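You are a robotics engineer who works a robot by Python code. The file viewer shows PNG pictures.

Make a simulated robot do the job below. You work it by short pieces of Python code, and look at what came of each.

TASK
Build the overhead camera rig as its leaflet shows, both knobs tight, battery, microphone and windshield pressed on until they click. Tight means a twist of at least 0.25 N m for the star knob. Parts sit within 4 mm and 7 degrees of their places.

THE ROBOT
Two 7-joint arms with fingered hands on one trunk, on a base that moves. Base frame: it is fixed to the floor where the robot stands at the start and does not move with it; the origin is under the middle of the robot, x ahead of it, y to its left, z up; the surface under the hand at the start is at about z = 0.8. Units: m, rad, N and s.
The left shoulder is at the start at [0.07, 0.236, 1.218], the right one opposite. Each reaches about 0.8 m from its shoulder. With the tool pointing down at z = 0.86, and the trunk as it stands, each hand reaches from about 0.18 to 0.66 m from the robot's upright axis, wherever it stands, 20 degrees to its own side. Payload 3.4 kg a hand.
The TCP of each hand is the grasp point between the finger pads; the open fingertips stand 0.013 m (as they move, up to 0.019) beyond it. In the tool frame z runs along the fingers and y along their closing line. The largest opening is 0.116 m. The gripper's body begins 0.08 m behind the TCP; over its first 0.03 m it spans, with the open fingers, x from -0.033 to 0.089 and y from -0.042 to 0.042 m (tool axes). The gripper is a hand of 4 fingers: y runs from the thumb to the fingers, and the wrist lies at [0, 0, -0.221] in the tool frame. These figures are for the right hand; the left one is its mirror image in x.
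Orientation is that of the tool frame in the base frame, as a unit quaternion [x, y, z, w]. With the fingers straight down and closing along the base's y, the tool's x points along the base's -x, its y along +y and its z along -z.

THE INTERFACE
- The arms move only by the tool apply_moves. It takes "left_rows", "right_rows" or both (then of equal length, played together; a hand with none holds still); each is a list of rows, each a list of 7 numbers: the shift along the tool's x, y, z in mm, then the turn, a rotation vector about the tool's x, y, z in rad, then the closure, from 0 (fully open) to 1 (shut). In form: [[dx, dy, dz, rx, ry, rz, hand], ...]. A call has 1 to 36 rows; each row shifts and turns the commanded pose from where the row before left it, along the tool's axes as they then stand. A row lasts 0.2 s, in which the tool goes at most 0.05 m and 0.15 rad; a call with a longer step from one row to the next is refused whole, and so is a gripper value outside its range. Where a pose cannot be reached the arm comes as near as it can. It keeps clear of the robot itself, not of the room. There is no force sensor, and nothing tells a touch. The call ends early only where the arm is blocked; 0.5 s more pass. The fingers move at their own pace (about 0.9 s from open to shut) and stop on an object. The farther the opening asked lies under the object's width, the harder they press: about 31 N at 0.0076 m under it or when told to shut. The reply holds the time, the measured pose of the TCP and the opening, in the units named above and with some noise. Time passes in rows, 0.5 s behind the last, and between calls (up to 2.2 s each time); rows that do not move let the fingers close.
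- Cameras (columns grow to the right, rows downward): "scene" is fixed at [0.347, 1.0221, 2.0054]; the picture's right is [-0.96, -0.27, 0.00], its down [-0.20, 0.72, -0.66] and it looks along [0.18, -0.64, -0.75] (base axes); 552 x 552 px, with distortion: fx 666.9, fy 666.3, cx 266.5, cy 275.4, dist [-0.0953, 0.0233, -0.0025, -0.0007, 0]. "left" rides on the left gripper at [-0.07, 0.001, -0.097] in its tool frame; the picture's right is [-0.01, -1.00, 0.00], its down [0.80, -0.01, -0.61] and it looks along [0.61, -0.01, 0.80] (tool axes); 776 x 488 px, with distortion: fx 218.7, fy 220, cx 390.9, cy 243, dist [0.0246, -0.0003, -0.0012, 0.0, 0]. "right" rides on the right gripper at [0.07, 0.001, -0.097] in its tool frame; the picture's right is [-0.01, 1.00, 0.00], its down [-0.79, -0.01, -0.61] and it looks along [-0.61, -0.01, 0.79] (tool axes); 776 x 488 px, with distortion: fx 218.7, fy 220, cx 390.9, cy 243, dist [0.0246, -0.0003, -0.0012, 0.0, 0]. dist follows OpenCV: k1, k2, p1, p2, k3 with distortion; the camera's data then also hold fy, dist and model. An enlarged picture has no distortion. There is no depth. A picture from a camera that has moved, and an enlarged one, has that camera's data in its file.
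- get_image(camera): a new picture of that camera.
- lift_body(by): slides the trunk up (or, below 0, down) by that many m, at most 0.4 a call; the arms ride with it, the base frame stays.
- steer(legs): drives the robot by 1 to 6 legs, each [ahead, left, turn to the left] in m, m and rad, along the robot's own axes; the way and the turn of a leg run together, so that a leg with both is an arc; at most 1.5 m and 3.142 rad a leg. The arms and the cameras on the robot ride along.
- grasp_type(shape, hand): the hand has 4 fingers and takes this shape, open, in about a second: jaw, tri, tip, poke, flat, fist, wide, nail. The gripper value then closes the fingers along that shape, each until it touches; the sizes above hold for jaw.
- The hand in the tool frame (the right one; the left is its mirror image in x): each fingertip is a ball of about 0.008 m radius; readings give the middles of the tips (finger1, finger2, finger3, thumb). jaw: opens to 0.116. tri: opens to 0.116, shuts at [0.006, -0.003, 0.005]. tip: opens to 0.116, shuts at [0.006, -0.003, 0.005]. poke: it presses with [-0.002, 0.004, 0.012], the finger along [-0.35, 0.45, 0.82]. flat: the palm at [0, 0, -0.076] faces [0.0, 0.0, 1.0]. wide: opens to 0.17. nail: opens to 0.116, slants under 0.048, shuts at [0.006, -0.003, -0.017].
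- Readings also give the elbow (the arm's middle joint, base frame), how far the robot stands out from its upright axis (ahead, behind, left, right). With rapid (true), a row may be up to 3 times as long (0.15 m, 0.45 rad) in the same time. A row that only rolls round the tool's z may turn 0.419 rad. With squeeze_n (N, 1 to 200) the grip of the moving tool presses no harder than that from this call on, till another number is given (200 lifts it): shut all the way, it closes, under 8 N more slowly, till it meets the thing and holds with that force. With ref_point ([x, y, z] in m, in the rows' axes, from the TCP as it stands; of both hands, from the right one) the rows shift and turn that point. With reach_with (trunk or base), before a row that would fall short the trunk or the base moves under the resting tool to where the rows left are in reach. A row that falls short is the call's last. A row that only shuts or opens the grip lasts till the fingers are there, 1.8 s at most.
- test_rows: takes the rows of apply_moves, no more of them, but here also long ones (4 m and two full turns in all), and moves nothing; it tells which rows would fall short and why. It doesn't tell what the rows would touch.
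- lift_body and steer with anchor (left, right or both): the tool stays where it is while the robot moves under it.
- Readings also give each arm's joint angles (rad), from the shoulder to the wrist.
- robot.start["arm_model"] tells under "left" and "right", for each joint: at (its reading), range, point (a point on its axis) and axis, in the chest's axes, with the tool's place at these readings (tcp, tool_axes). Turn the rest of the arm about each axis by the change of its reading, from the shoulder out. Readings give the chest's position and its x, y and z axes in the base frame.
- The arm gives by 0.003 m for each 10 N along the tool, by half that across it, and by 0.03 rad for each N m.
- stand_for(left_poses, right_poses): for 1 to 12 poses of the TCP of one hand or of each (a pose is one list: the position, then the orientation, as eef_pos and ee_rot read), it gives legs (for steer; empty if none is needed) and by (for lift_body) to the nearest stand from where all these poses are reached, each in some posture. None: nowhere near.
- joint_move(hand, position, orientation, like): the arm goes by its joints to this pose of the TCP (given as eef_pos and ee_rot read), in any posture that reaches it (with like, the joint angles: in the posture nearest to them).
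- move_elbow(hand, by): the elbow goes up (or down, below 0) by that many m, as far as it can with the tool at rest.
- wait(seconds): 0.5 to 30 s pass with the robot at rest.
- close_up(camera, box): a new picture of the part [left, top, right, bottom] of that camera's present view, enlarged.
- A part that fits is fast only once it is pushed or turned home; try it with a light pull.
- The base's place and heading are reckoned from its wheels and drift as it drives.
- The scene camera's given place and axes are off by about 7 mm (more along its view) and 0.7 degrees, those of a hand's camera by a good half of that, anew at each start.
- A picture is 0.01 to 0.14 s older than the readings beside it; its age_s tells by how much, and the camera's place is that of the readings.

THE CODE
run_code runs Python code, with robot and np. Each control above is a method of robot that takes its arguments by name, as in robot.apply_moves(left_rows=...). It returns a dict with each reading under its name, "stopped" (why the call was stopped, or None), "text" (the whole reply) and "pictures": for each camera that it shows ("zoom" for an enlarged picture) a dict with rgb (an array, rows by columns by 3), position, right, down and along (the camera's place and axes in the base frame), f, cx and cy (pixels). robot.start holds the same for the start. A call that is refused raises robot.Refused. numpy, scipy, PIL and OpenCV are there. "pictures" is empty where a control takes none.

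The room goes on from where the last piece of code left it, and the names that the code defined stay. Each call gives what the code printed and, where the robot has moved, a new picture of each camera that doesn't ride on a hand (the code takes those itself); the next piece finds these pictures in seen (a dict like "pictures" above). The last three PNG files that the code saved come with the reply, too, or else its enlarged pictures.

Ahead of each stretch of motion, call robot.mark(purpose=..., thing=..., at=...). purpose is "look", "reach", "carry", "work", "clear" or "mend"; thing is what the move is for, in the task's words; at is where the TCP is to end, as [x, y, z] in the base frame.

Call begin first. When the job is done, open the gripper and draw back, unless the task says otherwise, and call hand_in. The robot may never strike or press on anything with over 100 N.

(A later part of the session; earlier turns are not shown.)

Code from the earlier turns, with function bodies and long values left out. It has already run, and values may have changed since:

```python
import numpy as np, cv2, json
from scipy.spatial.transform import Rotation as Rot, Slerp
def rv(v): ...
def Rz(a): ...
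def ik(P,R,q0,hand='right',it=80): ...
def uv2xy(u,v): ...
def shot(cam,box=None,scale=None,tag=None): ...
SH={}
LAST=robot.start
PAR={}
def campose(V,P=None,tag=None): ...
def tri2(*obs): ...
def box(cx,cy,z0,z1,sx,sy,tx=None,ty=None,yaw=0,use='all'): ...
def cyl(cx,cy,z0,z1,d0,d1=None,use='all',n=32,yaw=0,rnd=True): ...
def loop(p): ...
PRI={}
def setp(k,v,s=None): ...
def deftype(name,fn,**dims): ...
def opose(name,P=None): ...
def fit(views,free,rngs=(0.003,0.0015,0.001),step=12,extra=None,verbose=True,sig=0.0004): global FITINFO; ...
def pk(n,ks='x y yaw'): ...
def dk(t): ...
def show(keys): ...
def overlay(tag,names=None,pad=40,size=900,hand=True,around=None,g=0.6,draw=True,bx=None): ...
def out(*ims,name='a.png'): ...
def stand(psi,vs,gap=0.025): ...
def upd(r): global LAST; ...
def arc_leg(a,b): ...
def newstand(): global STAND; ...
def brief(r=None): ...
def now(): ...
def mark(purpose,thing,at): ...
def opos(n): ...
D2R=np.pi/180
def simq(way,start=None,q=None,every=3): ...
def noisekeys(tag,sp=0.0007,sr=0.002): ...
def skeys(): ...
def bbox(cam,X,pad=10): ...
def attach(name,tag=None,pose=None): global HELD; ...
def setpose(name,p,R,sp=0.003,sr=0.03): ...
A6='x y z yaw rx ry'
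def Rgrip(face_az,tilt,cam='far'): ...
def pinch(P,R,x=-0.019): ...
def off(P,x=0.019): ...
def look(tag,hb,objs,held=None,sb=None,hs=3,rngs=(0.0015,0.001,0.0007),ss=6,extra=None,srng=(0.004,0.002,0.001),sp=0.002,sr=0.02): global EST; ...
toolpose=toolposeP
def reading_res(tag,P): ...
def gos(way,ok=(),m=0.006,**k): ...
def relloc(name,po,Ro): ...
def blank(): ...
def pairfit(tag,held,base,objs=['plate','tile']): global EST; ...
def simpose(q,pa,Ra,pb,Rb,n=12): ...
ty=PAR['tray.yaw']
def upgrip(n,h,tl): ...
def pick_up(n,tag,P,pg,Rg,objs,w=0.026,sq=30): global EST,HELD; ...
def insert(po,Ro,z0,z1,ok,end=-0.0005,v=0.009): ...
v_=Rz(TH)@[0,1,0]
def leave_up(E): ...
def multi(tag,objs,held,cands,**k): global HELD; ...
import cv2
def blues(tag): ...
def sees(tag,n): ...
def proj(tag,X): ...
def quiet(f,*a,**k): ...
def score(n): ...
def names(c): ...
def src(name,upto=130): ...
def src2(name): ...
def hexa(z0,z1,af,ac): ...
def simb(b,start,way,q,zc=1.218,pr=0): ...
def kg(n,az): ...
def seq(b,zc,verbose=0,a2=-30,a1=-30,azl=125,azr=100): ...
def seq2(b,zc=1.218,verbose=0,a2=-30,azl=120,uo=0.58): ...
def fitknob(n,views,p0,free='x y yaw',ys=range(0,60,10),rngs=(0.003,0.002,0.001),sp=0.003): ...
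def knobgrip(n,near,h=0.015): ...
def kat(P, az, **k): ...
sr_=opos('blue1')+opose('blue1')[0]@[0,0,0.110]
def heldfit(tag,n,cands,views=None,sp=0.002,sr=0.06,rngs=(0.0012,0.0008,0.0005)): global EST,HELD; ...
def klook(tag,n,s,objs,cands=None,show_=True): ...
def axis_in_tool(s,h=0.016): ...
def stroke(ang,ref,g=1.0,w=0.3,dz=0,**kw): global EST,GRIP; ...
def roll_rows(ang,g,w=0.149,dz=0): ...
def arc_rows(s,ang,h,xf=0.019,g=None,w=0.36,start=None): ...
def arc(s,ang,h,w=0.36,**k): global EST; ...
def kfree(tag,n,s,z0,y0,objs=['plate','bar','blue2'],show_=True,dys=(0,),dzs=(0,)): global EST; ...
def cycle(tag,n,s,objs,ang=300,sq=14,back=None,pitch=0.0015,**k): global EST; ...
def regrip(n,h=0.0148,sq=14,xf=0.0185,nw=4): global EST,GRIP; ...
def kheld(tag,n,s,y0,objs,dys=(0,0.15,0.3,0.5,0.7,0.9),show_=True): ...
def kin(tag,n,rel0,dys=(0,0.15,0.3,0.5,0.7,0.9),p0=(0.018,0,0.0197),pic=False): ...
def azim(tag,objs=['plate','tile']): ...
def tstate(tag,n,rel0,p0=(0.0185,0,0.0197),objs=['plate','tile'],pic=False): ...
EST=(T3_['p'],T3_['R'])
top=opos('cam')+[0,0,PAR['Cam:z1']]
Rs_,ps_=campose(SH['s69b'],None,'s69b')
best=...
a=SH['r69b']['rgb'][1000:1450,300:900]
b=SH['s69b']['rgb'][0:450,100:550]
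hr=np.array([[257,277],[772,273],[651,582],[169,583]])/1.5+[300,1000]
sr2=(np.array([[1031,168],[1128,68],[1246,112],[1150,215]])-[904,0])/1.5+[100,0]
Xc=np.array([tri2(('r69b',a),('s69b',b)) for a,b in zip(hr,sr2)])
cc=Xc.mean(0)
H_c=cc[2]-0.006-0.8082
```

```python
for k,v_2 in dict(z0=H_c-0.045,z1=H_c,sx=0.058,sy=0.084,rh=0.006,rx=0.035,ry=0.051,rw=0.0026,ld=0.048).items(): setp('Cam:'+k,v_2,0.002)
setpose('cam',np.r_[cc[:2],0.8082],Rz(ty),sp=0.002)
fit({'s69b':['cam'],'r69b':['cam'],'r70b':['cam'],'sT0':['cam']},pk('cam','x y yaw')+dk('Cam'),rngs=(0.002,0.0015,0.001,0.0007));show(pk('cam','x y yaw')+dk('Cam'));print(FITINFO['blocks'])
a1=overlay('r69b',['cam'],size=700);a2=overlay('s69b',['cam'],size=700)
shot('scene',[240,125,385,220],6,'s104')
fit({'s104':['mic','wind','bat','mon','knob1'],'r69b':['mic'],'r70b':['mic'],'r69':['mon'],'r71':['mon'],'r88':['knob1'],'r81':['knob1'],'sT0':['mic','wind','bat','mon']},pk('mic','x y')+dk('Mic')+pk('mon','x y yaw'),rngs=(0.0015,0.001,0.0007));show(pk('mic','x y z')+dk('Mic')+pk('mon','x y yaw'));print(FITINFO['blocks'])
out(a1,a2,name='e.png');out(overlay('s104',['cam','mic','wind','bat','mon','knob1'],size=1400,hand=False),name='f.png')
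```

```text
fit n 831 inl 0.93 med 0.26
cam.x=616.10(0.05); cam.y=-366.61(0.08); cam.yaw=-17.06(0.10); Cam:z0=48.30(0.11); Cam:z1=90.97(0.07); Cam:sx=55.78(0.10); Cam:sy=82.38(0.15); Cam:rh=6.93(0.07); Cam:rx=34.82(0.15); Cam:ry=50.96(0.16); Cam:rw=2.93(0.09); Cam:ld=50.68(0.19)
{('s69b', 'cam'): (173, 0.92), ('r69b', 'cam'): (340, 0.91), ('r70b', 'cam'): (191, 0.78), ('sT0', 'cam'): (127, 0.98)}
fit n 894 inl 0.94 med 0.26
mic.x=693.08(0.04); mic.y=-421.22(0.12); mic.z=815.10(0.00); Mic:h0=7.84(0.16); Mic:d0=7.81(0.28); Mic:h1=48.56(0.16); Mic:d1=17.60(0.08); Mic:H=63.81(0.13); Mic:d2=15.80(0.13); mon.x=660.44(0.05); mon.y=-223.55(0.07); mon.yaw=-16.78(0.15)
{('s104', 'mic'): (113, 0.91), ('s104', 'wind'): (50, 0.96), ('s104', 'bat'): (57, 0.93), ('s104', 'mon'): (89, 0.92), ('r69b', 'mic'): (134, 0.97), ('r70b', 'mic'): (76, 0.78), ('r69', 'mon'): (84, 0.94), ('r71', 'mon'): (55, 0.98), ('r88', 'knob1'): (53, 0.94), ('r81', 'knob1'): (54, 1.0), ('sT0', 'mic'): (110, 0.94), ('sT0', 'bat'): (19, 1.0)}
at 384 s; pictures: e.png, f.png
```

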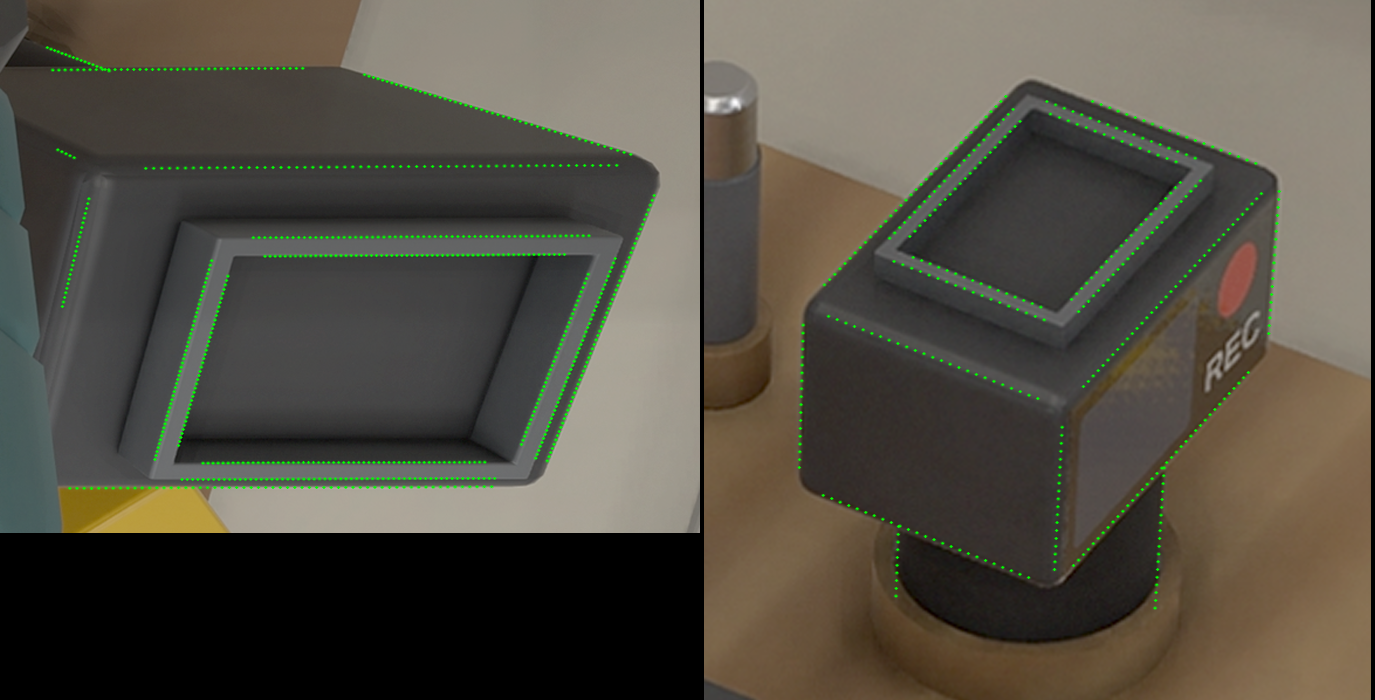

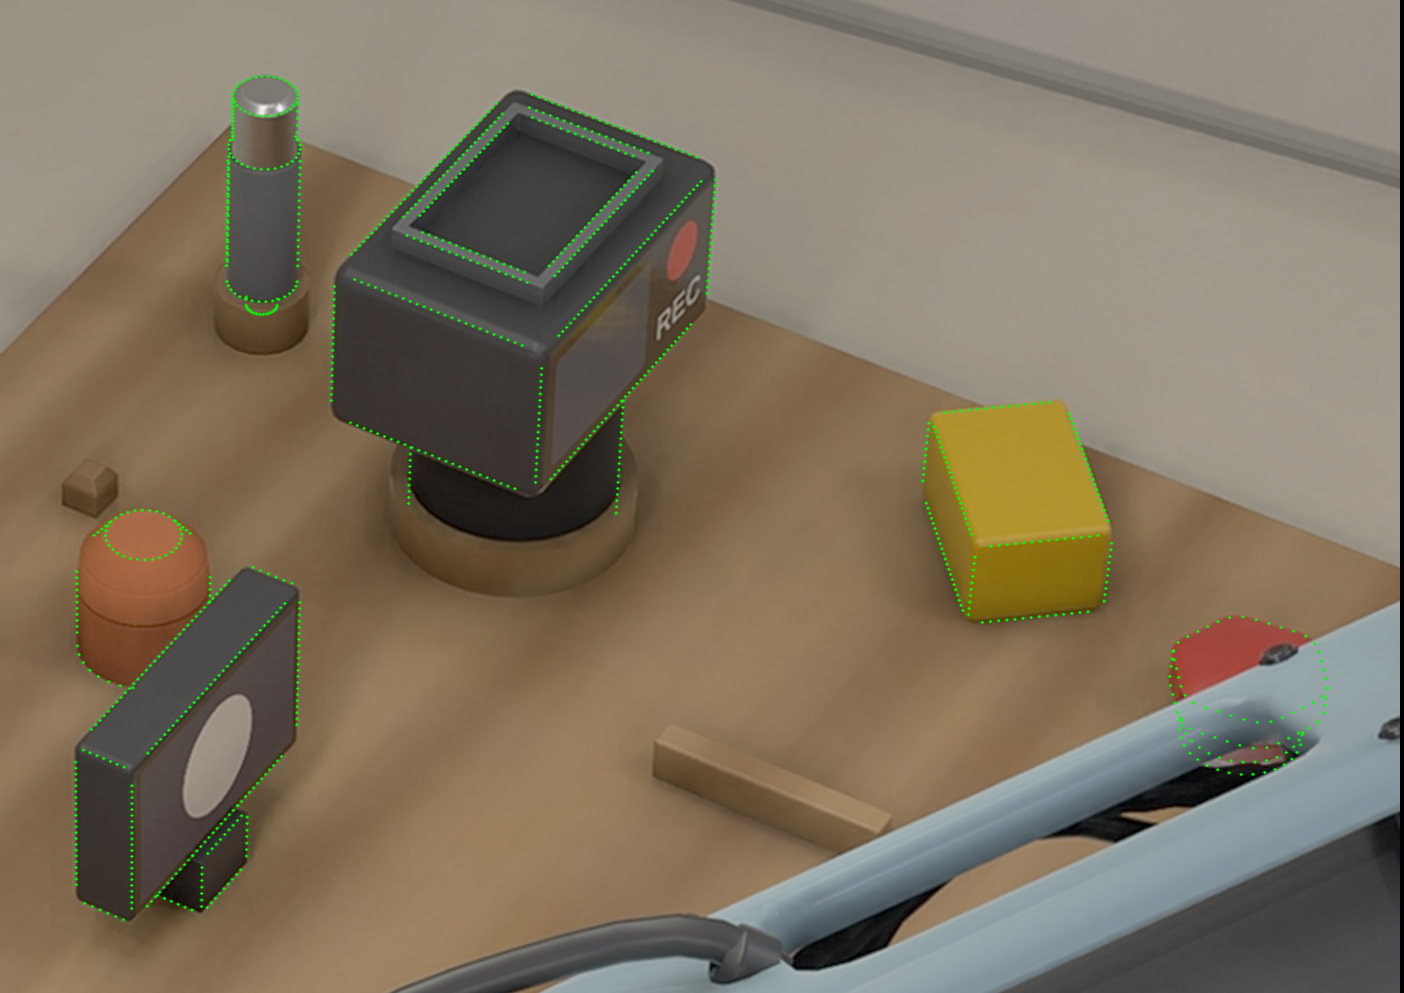

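```python
pbar=np.r_[0.5998,0.4134,1.0166];yr=np.radians(-10.3);Rr=Rz(yr);zb=1.0303
pcam=np.r_[pbar[:2],zb-0.0475];pmic=np.r_[(pbar+Rr@[0,0.110,0])[:2],zb];pmon=np.r_[(pbar+Rr@[0,-0.103,0])[:2],zb]
def azof(P,b): s=b[:2]+Rz(b[2])[:2,:2]@[0.066,-0.236];return np.degrees(np.arctan2(P[1]-s[1],P[0]-s[0]))
def jobs(b,tm=20,tw=20):
    J=[]
    P,pg,Rg,az=knobgrip('knob1',-10);R2=Rgrip((azof(sr_,b)+100)*D2R,0);J.append(('knob1',pg,Rg,pinch(sr_+[0,0,0.021],R2,0.019),R2,0.03))
    J.append(('cam',opos('cam')+[0,0,0.075],Rgrip(ty,0),pcam+[0,0,0.075],Rgrip(yr,0),0.065))
    J.append(('bat',opos('bat')+[0,0,0.022],Rgrip(PAR['bat.yaw']-np.pi/2,0),pcam+[0,0,0.091+0.022],Rgrip(yr+np.pi/2,0),0.02))
    for n,h,t,P2 in (('mic',0.040,tm,pmic+[0,0,0.032]),('wind',0.018,tw,pmic+[0,0,0.041+0.018])):
        P=opos(n)+[0,0,h];R1=Rgrip(azof(P,b)*D2R,t*D2R);R2=Rgrip((azof(P2,b)-10)*D2R,t*D2R);J.append((n,pinch(P,R1,0.019),R1,pinch(P2,R2,0.019),R2,0.03))
    J.append(('mon',opos('mon')+[0,0,0.05],Rgrip(ty+np.pi/2,0),pmon+[0,0,0.05],Rgrip(yr+np.pi/2,0),0.03))
    return J
def midR(Ra,Rb,f=0.5): return rv(f*Rot.from_matrix(Rb@Ra.T).as_rotvec())@Ra
def seq3(b,zcs,pr=0,**k):
    q=np.array([0.8,1.43,-0.79,2.03,-1.65,1.63,-1.0]);st=(np.r_[uv2xy(0.55,0.2),1.10],Rgrip(0.3,0));C=Rz(b[2]);c=np.r_[b[:2],zcs[0]];q,e=ik(C.T@(st[0]-c),C.T@st[1],q)
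    for (n,p1,R1,p2,R2,hh),zc in zip(jobs(b,**k),zcs):
        zt=max(1.12,p2[2]+hh+0.02);m1=np.r_[uv2xy(0.58,0.0),1.03];m2=np.r_[uv2xy(0.53,0.25),zt]
        q,st,w,m,j=simb(b,st,([dict(p=st[0]+[0,0,0.04]),dict(p=m2,R=midR(st[1],R1,0.3),r=0.06)] if n!='knob1' else [])+[dict(p=m1,R=midR(st[1],R1,0.7),r=0.06),dict(p=p1+[0,0,0.05],R=R1),dict(p=p1)],q,zc,pr)
        s1=f'{n}: pick err {w:.4f} m {m.min():.2f} j{m.argmin()+1} step {j:.2f} {np.round(q,2)}'
        q,st,w,m,j=simb(b,st,[dict(p=p1+[0,0,0.06]),dict(p=m1,R=midR(R1,R2,0.35),r=0.06),dict(p=m2,R=midR(R1,R2,0.75),r=0.06),dict(p=p2+[0,0,hh],R=R2),dict(p=p2)],q,zc,pr)
        print('  ',s1,f'| place err {w:.4f} m {m.min():.2f} j{m.argmin()+1} step {j:.2f} {np.round(q,2)}')
for psi,vs in ((53,0.055),(45,0.05),(38,0.05)):
    b=stand(psi,vs);print(psi,vs,np.round(b,3));seq3(b,[1.318,1.318,1.318,1.25,1.25,1.25])
```

```text
53 0.055 [0.026 0.139 0.748]
   knob1: pick err 0.0001 m 0.03 j3 step 0.23 [ 1.59  2.35 -2.53  1.44 -1.42  0.64 -1.62] | place err 0.0002 m 0.09 j3 step 0.12 [ 1.22  1.13 -1.27  1.77 -1.72  1.58 -2.55]
   cam: pick err 0.0010 m 0.03 j3 step 0.72 [ 0.33  1.27 -2.44  0.2   0.56  1.11 -2.1 ] | place err 0.1943 m 0.03 j4 step 0.18 [ 1.52 -0.05 -2.35  0.06 -0.8   1.53 -0.54]
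   bat: pick err 0.1942 m 0.03 j4 step 0.26 [-0.33  1.08 -0.92  0.06 -0.29  1.09 -1.39] | place err 0.1942 m 0.03 j4 step 0.25 [ 1.55 -0.05 -1.19  0.06 -1.95  1.63 -2.11]
   mic: pick err 0.2313 m 0.03 j4 step 0.21 [ 0.1   1.24 -0.22  0.06 -1.49  0.9  -1.53] | place err 0.2540 m 0.03 j4 step 0.20 [ 1.58 -0.18 -0.6   0.06 -2.61  1.34 -1.35]
   wind: pick err 0.2534 m 0.03 j4 step 0.16 [ 0.4   1.1   0.1   0.06 -2.16  0.93 -1.53] | place err 0.2529 m 0.03 j4 step 0.16 [ 1.62 -0.19 -0.39  0.06 -2.81  1.39 -1.36]
   mon: pick err 0.2140 m 0.03 j7 step 1.11 [ 0.85  1.05 -1.08  0.06 -1.57  1.32 -2.97] | place err 0.2045 m 0.03 j5 step 1.27 [ 1.63  0.05 -0.31  0.06 -2.83  1.87 -2.24]
45 0.05 [0.032 0.164 0.608]
   knob1: pick err 0.0002 m 0.05 j3 step 0.19 [ 1.19  1.9  -2.52  1.41 -0.77  0.39 -1.89] | place err 0.0002 m 0.12 j6 step 0.19 [ 0.95  0.87 -0.88  1.7  -1.94  1.79 -2.63]
   cam: pick err 0.0089 m 0.06 j6 step 0.49 [ 0.3   1.28 -1.    0.28 -0.96  1.11 -1.91] | place err 0.1016 m 0.03 j2 step 0.41 [-1.12  2.54  0.89  1.56 -1.19  1.01 -0.03]
   bat: pick err 0.0980 m 0.03 j1 step 0.20 [-0.62  0.84  0.8   0.8  -2.03  1.21 -0.98] | place err 0.0923 m 0.03 j2 step 0.19 [-1.12  2.54  0.97  1.52 -1.19  1.11 -1.6 ]
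   mic: pick err 0.0825 m 0.03 j2 step 0.35 [ 0.18  1.18  0.15  0.29 -2.07  0.95 -1.41] | place err 0.1183 m 0.03 j2 step 0.41 [-1.12  2.54  1.05  1.62 -1.5   0.88 -0.71]
   wind: pick err 0.1160 m 0.03 j2 step 0.19 [-0.53  1.06  0.45  1.13 -2.14  0.98 -0.92] | place err 0.1139 m 0.03 j2 step 0.19 [-1.12  2.54  1.11  1.6  -1.49  0.94 -0.73]
   mon: pick err 0.1123 m 0.03 j2 step 0.24 [-1.05  1.65  0.3   1.04 -1.09  0.97 -2.87] | place err 0.0025 m 0.03 j2 step 0.28 [-1.12  2.54  1.06  1.43 -1.17  1.4  -1.66]
38 0.05 [0.04  0.189 0.486]
   knob1: pick err 0.0002 m 0.23 j6 step 0.17 [ 0.84  1.74 -2.19  1.36 -0.64  0.39 -1.97] | place err 0.0002 m 0.09 j6 step 0.17 [ 1.01  0.76 -0.95  1.66 -1.96  1.8  -2.66]
   cam: pick err 0.0252 m 0.04 j6 step 0.88 [ 0.38  1.11 -0.07  0.32 -2.04  1.26 -1.88] | place err 0.1264 m 0.03 j2 step 0.63 [-1.12  2.54  0.94  1.65 -1.23  0.98 -0.03]
   bat: pick err 0.1228 m 0.03 j2 step 0.22 [-0.45  1.    0.46  0.69 -1.87  1.15 -1.  ] | place err 0.1173 m 0.03 j2 step 0.21 [-1.12  2.54  1.02  1.62 -1.22  1.08 -1.61]
   mic: pick err 0.1074 m 0.03 j2 step 1.01 [ 0.58  1.13 -0.33  0.2  -1.98  0.91 -1.46] | place err 0.1448 m 0.03 j2 step 0.95 [-1.12  2.54  1.09  1.72 -1.53  0.84 -0.71]
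   wind: pick err 0.1425 m 0.03 j2 step 0.61 [-0.17  1.3  -0.2   1.04 -1.87  0.83 -0.89] | place err 0.1404 m 0.03 j2 step 0.50 [-1.12  2.54  1.14  1.7  -1.51  0.9  -0.73]
   mon: pick err 0.1388 m 0.03 j2 step 0.33 [-1.12  1.92  0.12  1.04 -0.75  0.84 -2.97] | place err 0.0273 m 0.03 j2 step 0.41 [-1.12  2.54  1.11  1.54 -1.2   1.35 -1.66]
at 384 s; pictures: none, as the robot has not moved
```

```python
bB=stand(53.3,0.06);b3=np.array(LAST['robot x, y, heading']);leg=arc_leg(b3,bB);print(bB,leg)
q=np.array(LAST['right_joint angles']);st=now();zc=1.32
up=[dict(p=st[0]+[0,0,0.04])]
q,st,w,m,j=simb(b3,st,up,q,zc);st=(st[0]+np.r_[bB[:2]-b3[:2],0],st[1])
for near in (-10,-70):
    P,pg,Rg,az=knobgrip('knob1',near,0.0148);print(az)
    w1=[dict(p=np.r_[uv2xy(0.55,0.22),1.09],R=midR(st[1],Rg,0.4),r=0.06),dict(p=np.r_[uv2xy(0.55,-0.08),0.96],R=midR(st[1],Rg,0.8),r=0.08),dict(p=pg+[0,0,0.035],R=Rg),dict(p=pg)]
    q1,s1,w,m,j=simb(bB,st,w1,q,zc,4);print(w,np.round(m,2),j)
    R2=Rgrip(130*D2R,0);p2=pinch(sr_+[0,0,0.021],R2,0.019)
    w2=[dict(p=pg+[0,0,0.04]),dict(p=np.r_[uv2xy(0.56,0.0),1.02],R=midR(Rg,R2,0.35) if near>-40 else Rgrip(-10*D2R,0),r=0.08),dict(p=p2+[0,0,0.04]-0.05*v_,R=Rgrip(115*D2R,0)),dict(p=p2+[0,0,0.015],R=R2),dict(p=p2)]
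    q2,s2,w,m,j=simb(bB,s1,w2,q1,zc,4);print(w,np.round(m,2),j)
```

```text
[0.0267 0.1424 0.7531] [-0.13689088999550555, -0.09626465961455573, -0.0008904277644468106]
-10.498759662547897
4 [0.583 0.327 1.089] [ 1.08  0.68 -0.87  1.47 -2.01  1.88  0.45] 0.0
8 [0.581 0.171 1.09 ] [ 0.77  1.25 -0.68  1.91 -1.75  1.75  0.29] 0.0001
12 [0.563 0.023 1.047] [ 0.51  1.96 -0.9   2.11 -1.44  1.1  -0.11] 0.0001
16 [ 0.537 -0.118  0.985] [ 0.55  2.16 -1.4   2.04 -1.34  0.71 -0.66] 0.0
20 [ 0.477 -0.244  0.918] [ 0.73  2.14 -1.94  1.82 -1.12  0.45 -1.28] 0.0001
24 [ 0.413 -0.332  0.84 ] [ 1.47  2.28 -2.54  1.45 -1.24  0.56 -1.68] 0.0
25 [ 0.413 -0.332  0.828] [ 1.62  2.37 -2.53  1.41 -1.43  0.66 -1.64] 0.0001
0.0001323635706039077 [1.34 0.2  0.03 0.39 0.75 0.13 1.21] 0.32010760835018404
4 [ 0.45  -0.269  0.909] [ 1.29  2.37 -2.19  1.79 -1.51  0.74 -1.54] 0.0
8 [ 0.521 -0.149  0.987] [ 1.18  2.26 -1.78  2.04 -1.58  1.   -1.55] 0.0
12 [ 0.556 -0.034  1.038] [ 1.2   2.03 -1.52  2.12 -1.58  1.25 -1.71] 0.0
16 [0.564 0.076 1.069] [ 1.24  1.7  -1.36  2.1  -1.59  1.45 -1.95] 0.0
20 [0.573 0.185 1.089] [ 1.3   1.31 -1.3   1.91 -1.63  1.6  -2.3 ] 0.0
23 [0.58  0.222 1.056] [ 1.27  1.16 -1.34  1.79 -1.69  1.55 -2.47] 0.0
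3.681706432851326e-05 [1.4  0.16 0.09 0.39 1.17 0.4  0.53] 0.12856146138733027
-70.4987596625479
4 [0.582 0.323 1.089] [ 1.06  0.68 -0.85  1.48 -2.02  1.89  0.6 ] 0.0
8 [0.581 0.163 1.089] [ 0.71  1.27 -0.62  1.92 -1.75  1.75  0.63] 0.0001
12 [0.561 0.013 1.043] [ 0.46  2.01 -0.9   2.12 -1.41  1.04  0.42] 0.0001
16 [ 0.534 -0.131  0.979] [ 0.5   2.17 -1.42  2.02 -1.29  0.65  0.05] 0.0001
20 [ 0.469 -0.256  0.905] [ 0.72  2.11 -2.    1.77 -1.03  0.4  -0.44] 0.0001
24 [ 0.425 -0.317  0.828] [ 0.92  1.82 -2.54  1.44  0.11  0.28 -1.47] 0.0002
0.00019709269872641717 [1.6  0.4  0.03 0.39 0.74 0.12 1.53] 0.6977087915311513
4 [ 0.456 -0.263  0.906] [ 0.28  2.04 -1.81  1.78 -0.26  0.25 -1.28] 0.0
8 [ 0.52  -0.153  0.982] [-0.09  2.31 -1.23  2.03 -0.52  0.33 -1.23] 0.0
12 [ 0.551 -0.064  1.028] [-0.14  2.44 -0.92  2.1  -0.68  0.47 -1.35] 0.0
16 [0.558 0.    1.048] [-0.14  2.44 -0.69  2.13 -0.83  0.58 -1.57] 0.0
20 [0.563 0.066 1.066] [-0.19  2.39 -0.43  2.1  -0.94  0.72 -1.84] 0.0
24 [0.568 0.132 1.085] [-0.32  2.33 -0.12  2.02 -1.    0.88 -2.17] 0.0
28 [0.578 0.208 1.078] [-0.65  2.37  0.24  1.84 -1.    0.94 -2.57] 0.0
30 [0.58  0.222 1.056] [-0.75  2.41  0.29  1.79 -1.01  0.9  -2.62] 0.0
0.00012322267789779276 [0.4  0.12 0.15 0.38 1.85 1.06 0.38] 0.20622286113269528
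at 384 s; pictures: none, as the robot has not moved
```

```python
E=EST
mark('clear','star knob',E[0]+[0,0,0.042])
gos([dict(p=E[0]+[0,0,0.042],v=0.02)],ok=['knob2','bar','blue2'],m=0.002)
P,pg,Rg,az=knobgrip('knob1',-10,0.0148)
mark('reach','star knob',pg)
r=upd(robot.steer(legs=[[leg[0],leg[1],0.0]]));newstand();EST=None;brief()
shot('right',[100,0,680,460],2.5,'r105')
fit({'r105':['plate','tile','bar']},skeys(),rngs=(0.006,0.003,0.0015,0.001));show(skeys());print(FITINFO['blocks']);print(now()[0])
out(overlay('r105',['plate','tile','bar','led1','led2']))
```

```text
clearance: 3 rows; {'bar': (9.2, 1, [19.0, 34.0, 5.0]), 'knob2': (8.1, 1, [19.0, 34.0, 5.0])}
3 rows; err mm [-0.1 -2.   2. ] deg [ 0.16 -0.02  0.15]
t 385.5 pos [0.6185, 0.6063, 1.0927] q [0.929, -0.37, 0.002, -0.002] w 0.0523 j [1.302, 0.265, -0.976, 0.892, -2.115, 1.782, 0.428] el [0.4955, 0.3304, 1.2642] base [0.0607, 0.3063, 0.754] cz 1.3202
t 387.8 pos [0.5836, 0.4441, 1.0923] q [0.929, -0.369, 0.0, 0.0] w 0.0523 j [1.304, 0.264, -0.974, 0.887, -2.114, 1.784, 0.426] el [0.4623, 0.1637, 1.2673] base [0.0207, 0.1443, 0.752] cz 1.321
fit n 673 inl 0.99 med 0.33
s4.x=-0.11(0.12); s4.y=-3.17(0.05); s4.th=-0.25(0.03)
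{('r105', 'plate'): (132, 0.98), ('r105', 'tile'): (36, 0.97), ('r105', 'bar'): (505, 1.0)}
[0.5846 0.441  1.0923]
at 388 s; pictures: scene, a.png
```

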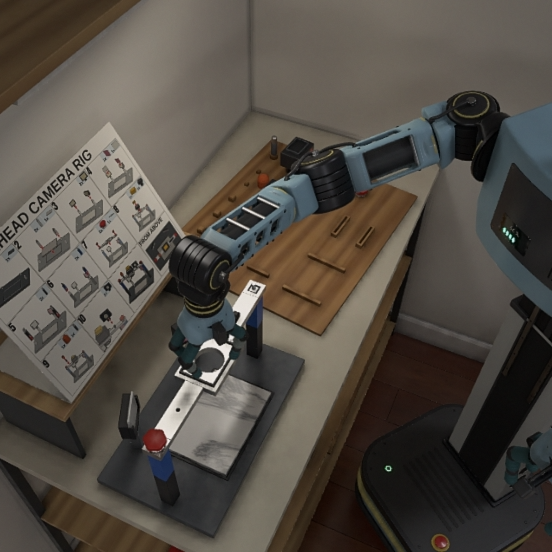

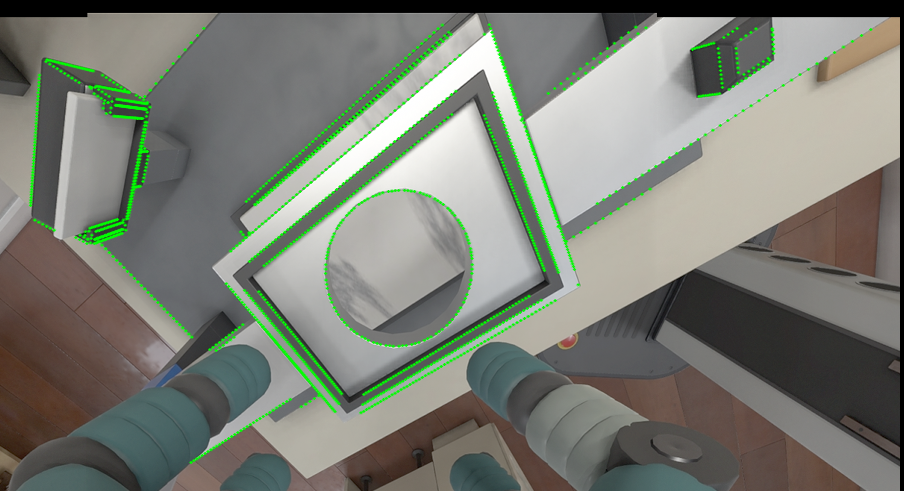

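```python
st=now()
w1=[dict(p=np.r_[uv2xy(0.55,0.22),1.09],R=midR(st[1],Rg,0.4),v=0.045,r=0.06),dict(p=np.r_[uv2xy(0.55,-0.08),0.96],R=midR(st[1],Rg,0.8),v=0.045,r=0.08),dict(p=pg+[0,0,0.03],R=Rg,v=0.035)]
simq(w1+[dict(p=pg,v=0.012)],every=5)
gos(w1,m=0.006)
look('106',[200,0,600,420],['tray','knob1','bat'],hs=3,srng=(0.006,0.004,0.002,0.001));off(P)
out(overlay('r106',['knob1','tray','bat']))
```

```text
5 [0.582 0.272 1.091] [ 0.98  0.87 -0.81  1.67 -1.92  1.87  0.42] el [ 0.49 -0.    1.23] 0.0001
10 [0.568 0.053 1.061] [ 0.51  1.87 -0.79  2.1  -1.47  1.21 -0.02] el [ 0.41 -0.18  1.38] 0.0001
15 [ 0.529 -0.149  0.97 ] [ 0.56  2.17 -1.52  1.99 -1.29  0.63 -0.8 ] el [ 0.35 -0.2   1.43] 0.0001
20 [ 0.447 -0.285  0.889] [ 0.92  2.12 -2.21  1.69 -1.    0.4  -1.55] el [ 0.32 -0.23  1.38] 0.0001
25 [ 0.413 -0.332  0.828] [ 1.64  2.38 -2.53  1.4  -1.43  0.67 -1.66] el [ 0.24 -0.25  1.29] 0.0
clearance: 23 rows; {}
drift fix [ 0.2 -0.1 -1.8]
23 rows; err mm [ 0.1 -0.1 -1. ] deg [ 0.35  0.08 -0.31]
t 393.7 pos [0.4155, -0.3295, 0.857] q [0.996, -0.092, -0.001, -0.003] w 0.0523 j [1.309, 2.238, -2.487, 1.504, -1.084, 0.501, -1.747] el [0.276, -0.256, 1.3415] base [0.0207, 0.1443, 0.752] cz 1.3224
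{'r:tray': (29, 1.0), 'r:knob1': (57, 1.0), 'r:bat': (59, 0.76)}
noise [ 0.7  0.  -0.2  2.1 -1.1  0.9] tool [ 0.4141 -0.3321  0.858 ]
pinch offset (tool axes, mm) [-1.2  0.  30. ]
at 394 s; pictures: scene, a.png
```

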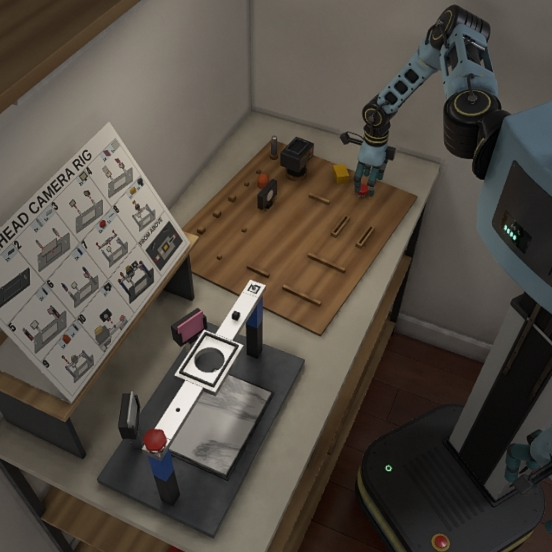

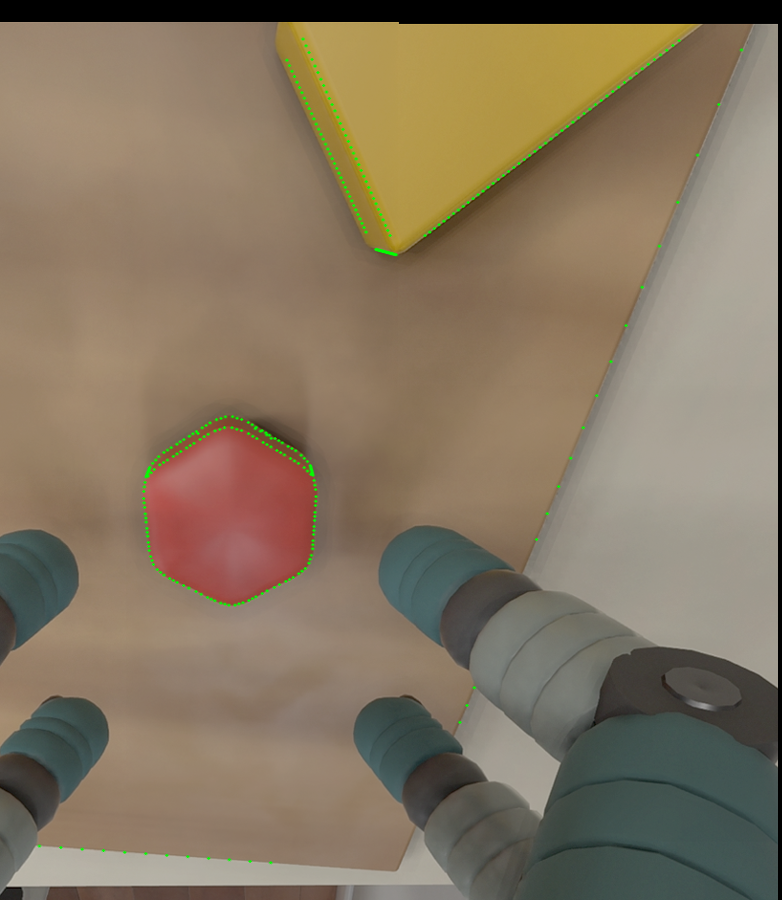

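```python
pg=pinch(P,Rg,0.0192)
gos([dict(p=pg,R=Rg,v=0.012)],ok=['knob1','tray'],m=0.003)
look('107',[200,0,600,420],['tray','knob1'],hs=3);off(P)
E=EST;p_,R_=E;d=R_.T@(P-p_)-[0.0192,0,0.005]
regrip('knob1',sq=14,xf=0.0192,nw=6)
EST=(p_+R_@d,R_);attach('knob1',pose=EST);EST=None
mark('carry','star knob',sr_+[0,0,0.03])
gos([dict(p=now()[0]+[0.003,0.004,0.02],v=0.008)],ok=['knob1','tray','held-tray'],m=0.002)
look('108',[200,0,600,420],['tray','bat'],'knob1',hs=3,rngs=(0.002,0.001,0.0007),sp=0.002,sr=0.04);print(LAST['right_fingertips'])
out(overlay('r108',['knob1','tray','bat']))
```

```text
clearance: 3 rows; {'knob1': (8.3, 3, [19.0, -34.0, 5.0]), 'tray': (6.4, 3, [19.0, 34.0, 5.0])}
3 rows; err mm [-1.5 -0.6 -1.4] deg [-0.11  0.01  0.26]
t 394.9 pos [0.4137, -0.33, 0.8266] q [0.996, -0.087, 0.0, 0.001] w 0.0523 j [1.585, 2.332, -2.564, 1.417, -1.365, 0.602, -1.658] el [0.2492, -0.2565, 1.2947] base [0.0207, 0.1443, 0.752] cz 1.323
{'r:tray': (26, 1.0), 'r:knob1': (61, 1.0)}
noise [-0.2  0.8 -0.   0.1 -0.6 -0.5] tool [ 0.4118 -0.3313  0.8276]
pinch offset (tool axes, mm) [ 1.2  0.3 -0.4]
shift [ 1.   0.3 -0.4]
w 0.0216 [[0.0193, 0.0271, 0.0048], [-0.0192, 0.0073, 0.0053], [-0.019, -0.0063, 0.0047], [0.0184, -0.0266, 0.005]]
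in hand: p [19.2 -0.  19.8] rot [-179.9    0.1  -59.8]
clearance: 3 rows; {'tray': (8.7, 1, [-19.0, -8.0, 5.0]), 'held-tray': (2.4, 1, '')}
3 rows; err mm [-0.5 -0.7  0.1] deg [-0.11  0.01  0.  ]
t 398.6 pos [0.4172, -0.3255, 0.8482] q [0.996, -0.087, 0.0, 0.002] w 0.021 j [1.497, 2.349, -2.475, 1.496, -1.382, 0.625, -1.616] el [0.2437, -0.2586, 1.3108] base [0.0207, 0.1443, 0.752] cz 1.3214
fit n 148 inl 0.92 med 0.22
knob1.x=436.81(0.28); knob1.y=-331.59(0.30); knob1.z=828.20(0.43); knob1.yaw=49.50(0.93); knob1.rx=0.56(0.91); knob1.ry=0.38(0.64)
in hand: p [20.5  0.1 19.3] rot [-179.3    0.2  -59.8]
{'r:tray': (29, 1.0), 'r:bat': (60, 0.8), 'r:knob1': (59, 1.0)}
noise [ 0.5  0.4 -2.   0.7 -0.6  0.8] tool [ 0.4166 -0.3278  0.8475]
[[0.0197, 0.0252, 0.0039], [-0.0188, 0.008, 0.0041], [-0.0186, -0.0038, 0.0052], [0.0181, -0.0241, 0.0041]]
at 399 s; pictures: scene, a.png
```

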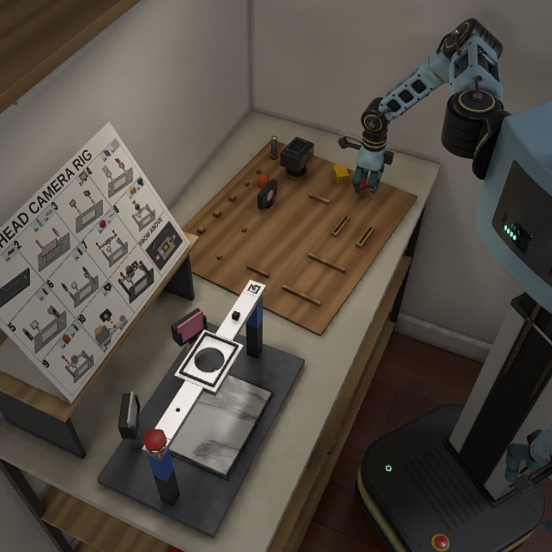

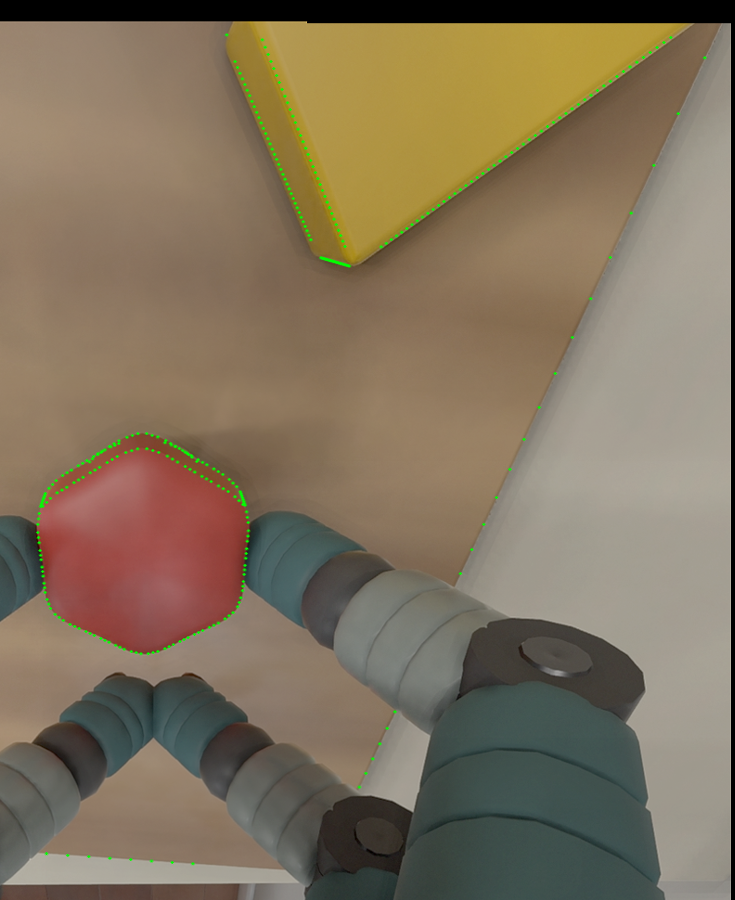

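```python
st=now()
way=[dict(p=np.r_[uv2xy(0.555,-0.02),1.02],R=Rgrip(35*D2R,0),v=0.042,r=0.08),kat(sr_+[0,0,0.045]-0.05*v_,122,v=0.042,r=0.03),kat(sr_+[0,0,0.022],141,v=0.02)]
simq(way,every=4)
mark('carry','star knob',kat(sr_+[0,0,0.006],141)['p'])
gos(way,m=0.005,ok=['held-blue1'])
OB=['plate','bar','blue1']
look('109',[200,0,600,440],['plate','bar','tile'],sb=bbox('scene',[sr_-[0,0,0.06],sr_+[0,0,0.07]],28),hs=3,srng=(0.005,0.003,0.002,0.001))
heldfit('109','knob1',[([dx,0,dz],[0,a,0]) for dx in (0,0.0015,0.003) for dz in (0,0.001) for a in (-0.06,0,0.06)])
print('knob vs stud',np.round(1000*(opos('knob1')-sr_),1))
out(overlay('r109',['knob1','bar','blue1'],around=[opos('knob1')],pad=250,size=800),overlay('s109',['knob1','bar','blue1'],around=[opos('knob1')],pad=130,size=800,hand=False))
```

```text
4 [ 0.465 -0.247  0.914] [ 1.22  2.31 -2.14  1.85 -1.53  0.71 -1.5 ] el [ 0.27 -0.26  1.36] 0.0
8 [ 0.531 -0.129  1.005] [ 1.14  2.23 -1.69  2.08 -1.56  1.04 -1.55] el [ 0.3  -0.25  1.38] 0.0
12 [ 0.551 -0.03   1.043] [ 1.15  2.03 -1.47  2.15 -1.57  1.24 -1.76] el [ 0.35 -0.23  1.36] 0.0
16 [0.56  0.069 1.068] [ 1.19  1.72 -1.32  2.12 -1.59  1.43 -2.01] el [ 0.42 -0.19  1.33] 0.0
20 [0.57  0.167 1.09 ] [ 1.25  1.36 -1.25  1.96 -1.63  1.6  -2.35] el [ 0.47 -0.12  1.3 ] 0.0
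24 [0.584 0.224 1.072] [ 1.26  1.14 -1.28  1.77 -1.7   1.6  -2.67] el [ 0.5  -0.06  1.29] 0.0001
clearance: 24 rows; {'held-blue1': (9.8, 23, ''), 'blue1': (12.2, 24, [19.0, 8.0, 5.0])}
drift fix [-1.4  0.6 -1.6]
24 rows; err mm [1.1 0.3 0.7] deg [-0.11  0.04  0.1 ]
t 404.7 pos [0.5847, 0.2271, 1.0724] q [0.331, 0.944, -0.001, 0.0] w 0.02 j [1.276, 1.159, -1.297, 1.796, -1.684, 1.599, -2.662] el [0.4962, -0.0675, 1.2928] base [0.0207, 0.1443, 0.752] cz 1.321
{'r:plate': (101, 0.9), 'r:bar': (273, 0.86), 'r:tile': (42, 0.9)}
noise [0.4 3.7 0.6 1.7 0.4 0.6] tool [0.5844 0.224  1.0737]
0.956 [21.1  0.  21.2] [-177.1   -1.5  -59.5] axis [3.2 0.2]
0.947 [20.9 -0.3 20.5] [-175.6   -1.1  -59.2] axis [4.4 1.3]
0.944 [21.1 -0.  21.2] [-177.2   -1.4  -59.6] axis [3.1 0.3]
0.943 [20.9 -0.3 20.6] [-175.6   -1.2  -59.2] axis [4.4 1.2]
knob vs stud [ 0.1  0.5 22.2]
at 405 s; pictures: scene, a.png
```

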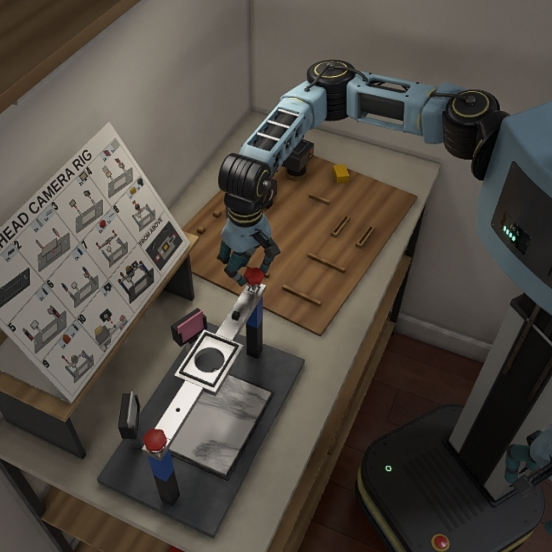

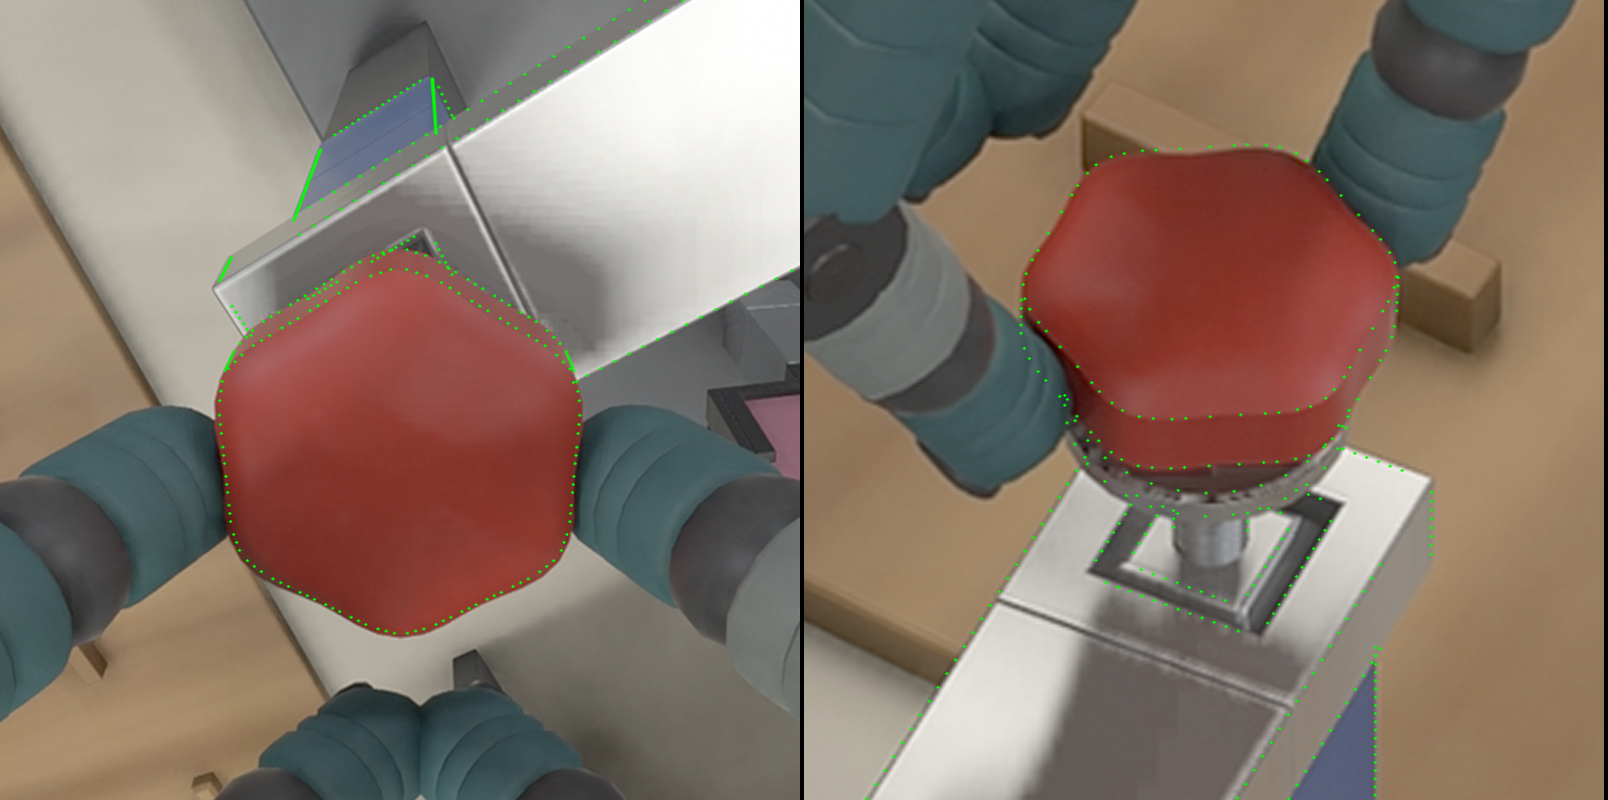

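```python
def joint(tag,n,objs,extra_free=[]):
    global EST
    setpose('bar',opos('bar'),opose('bar')[0],sp=0.0007,sr=0.003)
    fit({'r'+tag:objs+[n],'s'+tag:['bar',n]},noisekeys('r'+tag)+pk(n,A6)+pk('bar','x y yaw')+extra_free,extra=lambda P:reading_res('r'+tag,P)*0.5,rngs=(0.0015,0.001,0.0006),step=8)
    print({k[0][0]+':'+k[1]:v for k,v in FITINFO['blocks'].items()});attach(n,'r'+tag);EST=toolpose('r'+tag)
joint('109','knob1',['plate','tile','bar'])
c=opos('bar')+opose('bar')[0]@[0,-0.1797,0];print('knob vs stud',np.round(1000*(opos('knob1')-sr_),1),'hole vs stud',np.round(1000*(c-sr_),1))
gos([kat(sr_+[0,0,0.016],141,v=0.004,r=0.001),kat(sr_+[0,0,0.004],141,v=0.003)],ok=['held-blue1','blue1','held-bar'],m=0.003)
look('110',[200,0,600,440],['plate','bar','tile'],sb=bbox('scene',[sr_-[0,0,0.06],sr_+[0,0,0.07]],28),hs=3,srng=(0.003,0.002,0.001))
heldfit('110','knob1',[([dx,0,dz],[0,a,0]) for dx in (0,0.001) for dz in (0,-0.0015,-0.003) for a in (-0.06,0,0.06)])
joint('110','knob1',['plate','tile','bar'])
print('knob vs stud',np.round(1000*(opos('knob1')-sr_),1),np.round(np.degrees(opose('knob1')[0][:2,2]),1),LAST['right_fingertips'])
out(overlay('r110',['knob1','bar','blue1'],around=[opos('knob1')],pad=250,size=800),overlay('s110',['knob1','bar','blue1'],around=[opos('knob1')],pad=130,size=800,hand=False))
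```

```text
fit n 841 inl 0.97 med 0.33
{'r:plate': (122, 0.9), 'r:tile': (63, 0.92), 'r:bar': (259, 0.98), 'r:knob1': (106, 0.99), 's:bar': (218, 1.0), 's:knob1': (73, 0.93)}
in hand: p [21.6  0.1 19.8] rot [-178.    -1.6  -59.6]
knob vs stud [ 0.   1.1 22.2] hole vs stud [ -0.3  -0.4 -13.8]
clearance: 6 rows; {'blue1': (-3.2, 6, [19.0, 8.0, 5.0]), 'held-blue1': (7.2, 6, ''), 'held-bar': (3.5, 6, ''), 'bar': (10.5, 6, [19.0, 8.0, 5.0])}
6 rows; err mm [-2.1 -1.6 -0.2] deg [-0.18  0.18  0.1 ]
t 406.1 pos [0.5824, 0.2245, 1.054] q [0.331, 0.944, -0.002, -0.001] w 0.0197 j [1.243, 1.161, -1.312, 1.792, -1.705, 1.557, -2.665] el [0.4937, -0.0715, 1.2862] base [0.0207, 0.1443, 0.752] cz 1.321
{'r:plate': (96, 0.96), 'r:bar': (216, 0.96), 'r:tile': (47, 0.89)}
noise [ 1.5  4.4  1.4  2.3 -0.4  1.2] tool [0.5847 0.2219 1.0556]
0.939 [21.3 -0.1 19.9] [-176.6   -1.   -59.5] axis [3.4 0.8]
0.912 [20.1  0.3 19.3] [-171.6   -5.4  -60.4] axis [ 9.9 -0.5]
0.899 [20.5  0.6 19.3] [-172.6   -6.   -59.4] axis [ 9.4 -1.3]
0.886 [21.1  0.1 18.7] [-172.8   -4.   -59.2] axis [8.2 0.3]
fit n 800 inl 0.97 med 0.28
{'r:plate': (123, 0.92), 'r:tile': (70, 0.91), 'r:bar': (233, 0.99), 'r:knob1': (109, 1.0), 's:bar': (194, 0.98), 's:knob1': (71, 0.97)}
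in hand: p [22.4  0.1 19.1] rot [-179.7   -0.1  -59.6]
knob vs stud [-0.8 -0.1  5.3] [0.1 0.3] [[0.0194, 0.024, 0.0038], [-0.0189, 0.0079, 0.0054], [-0.0191, -0.0029, 0.0049], [0.0191, -0.0246, 0.0052]]
at 406 s; pictures: scene, a.png
```

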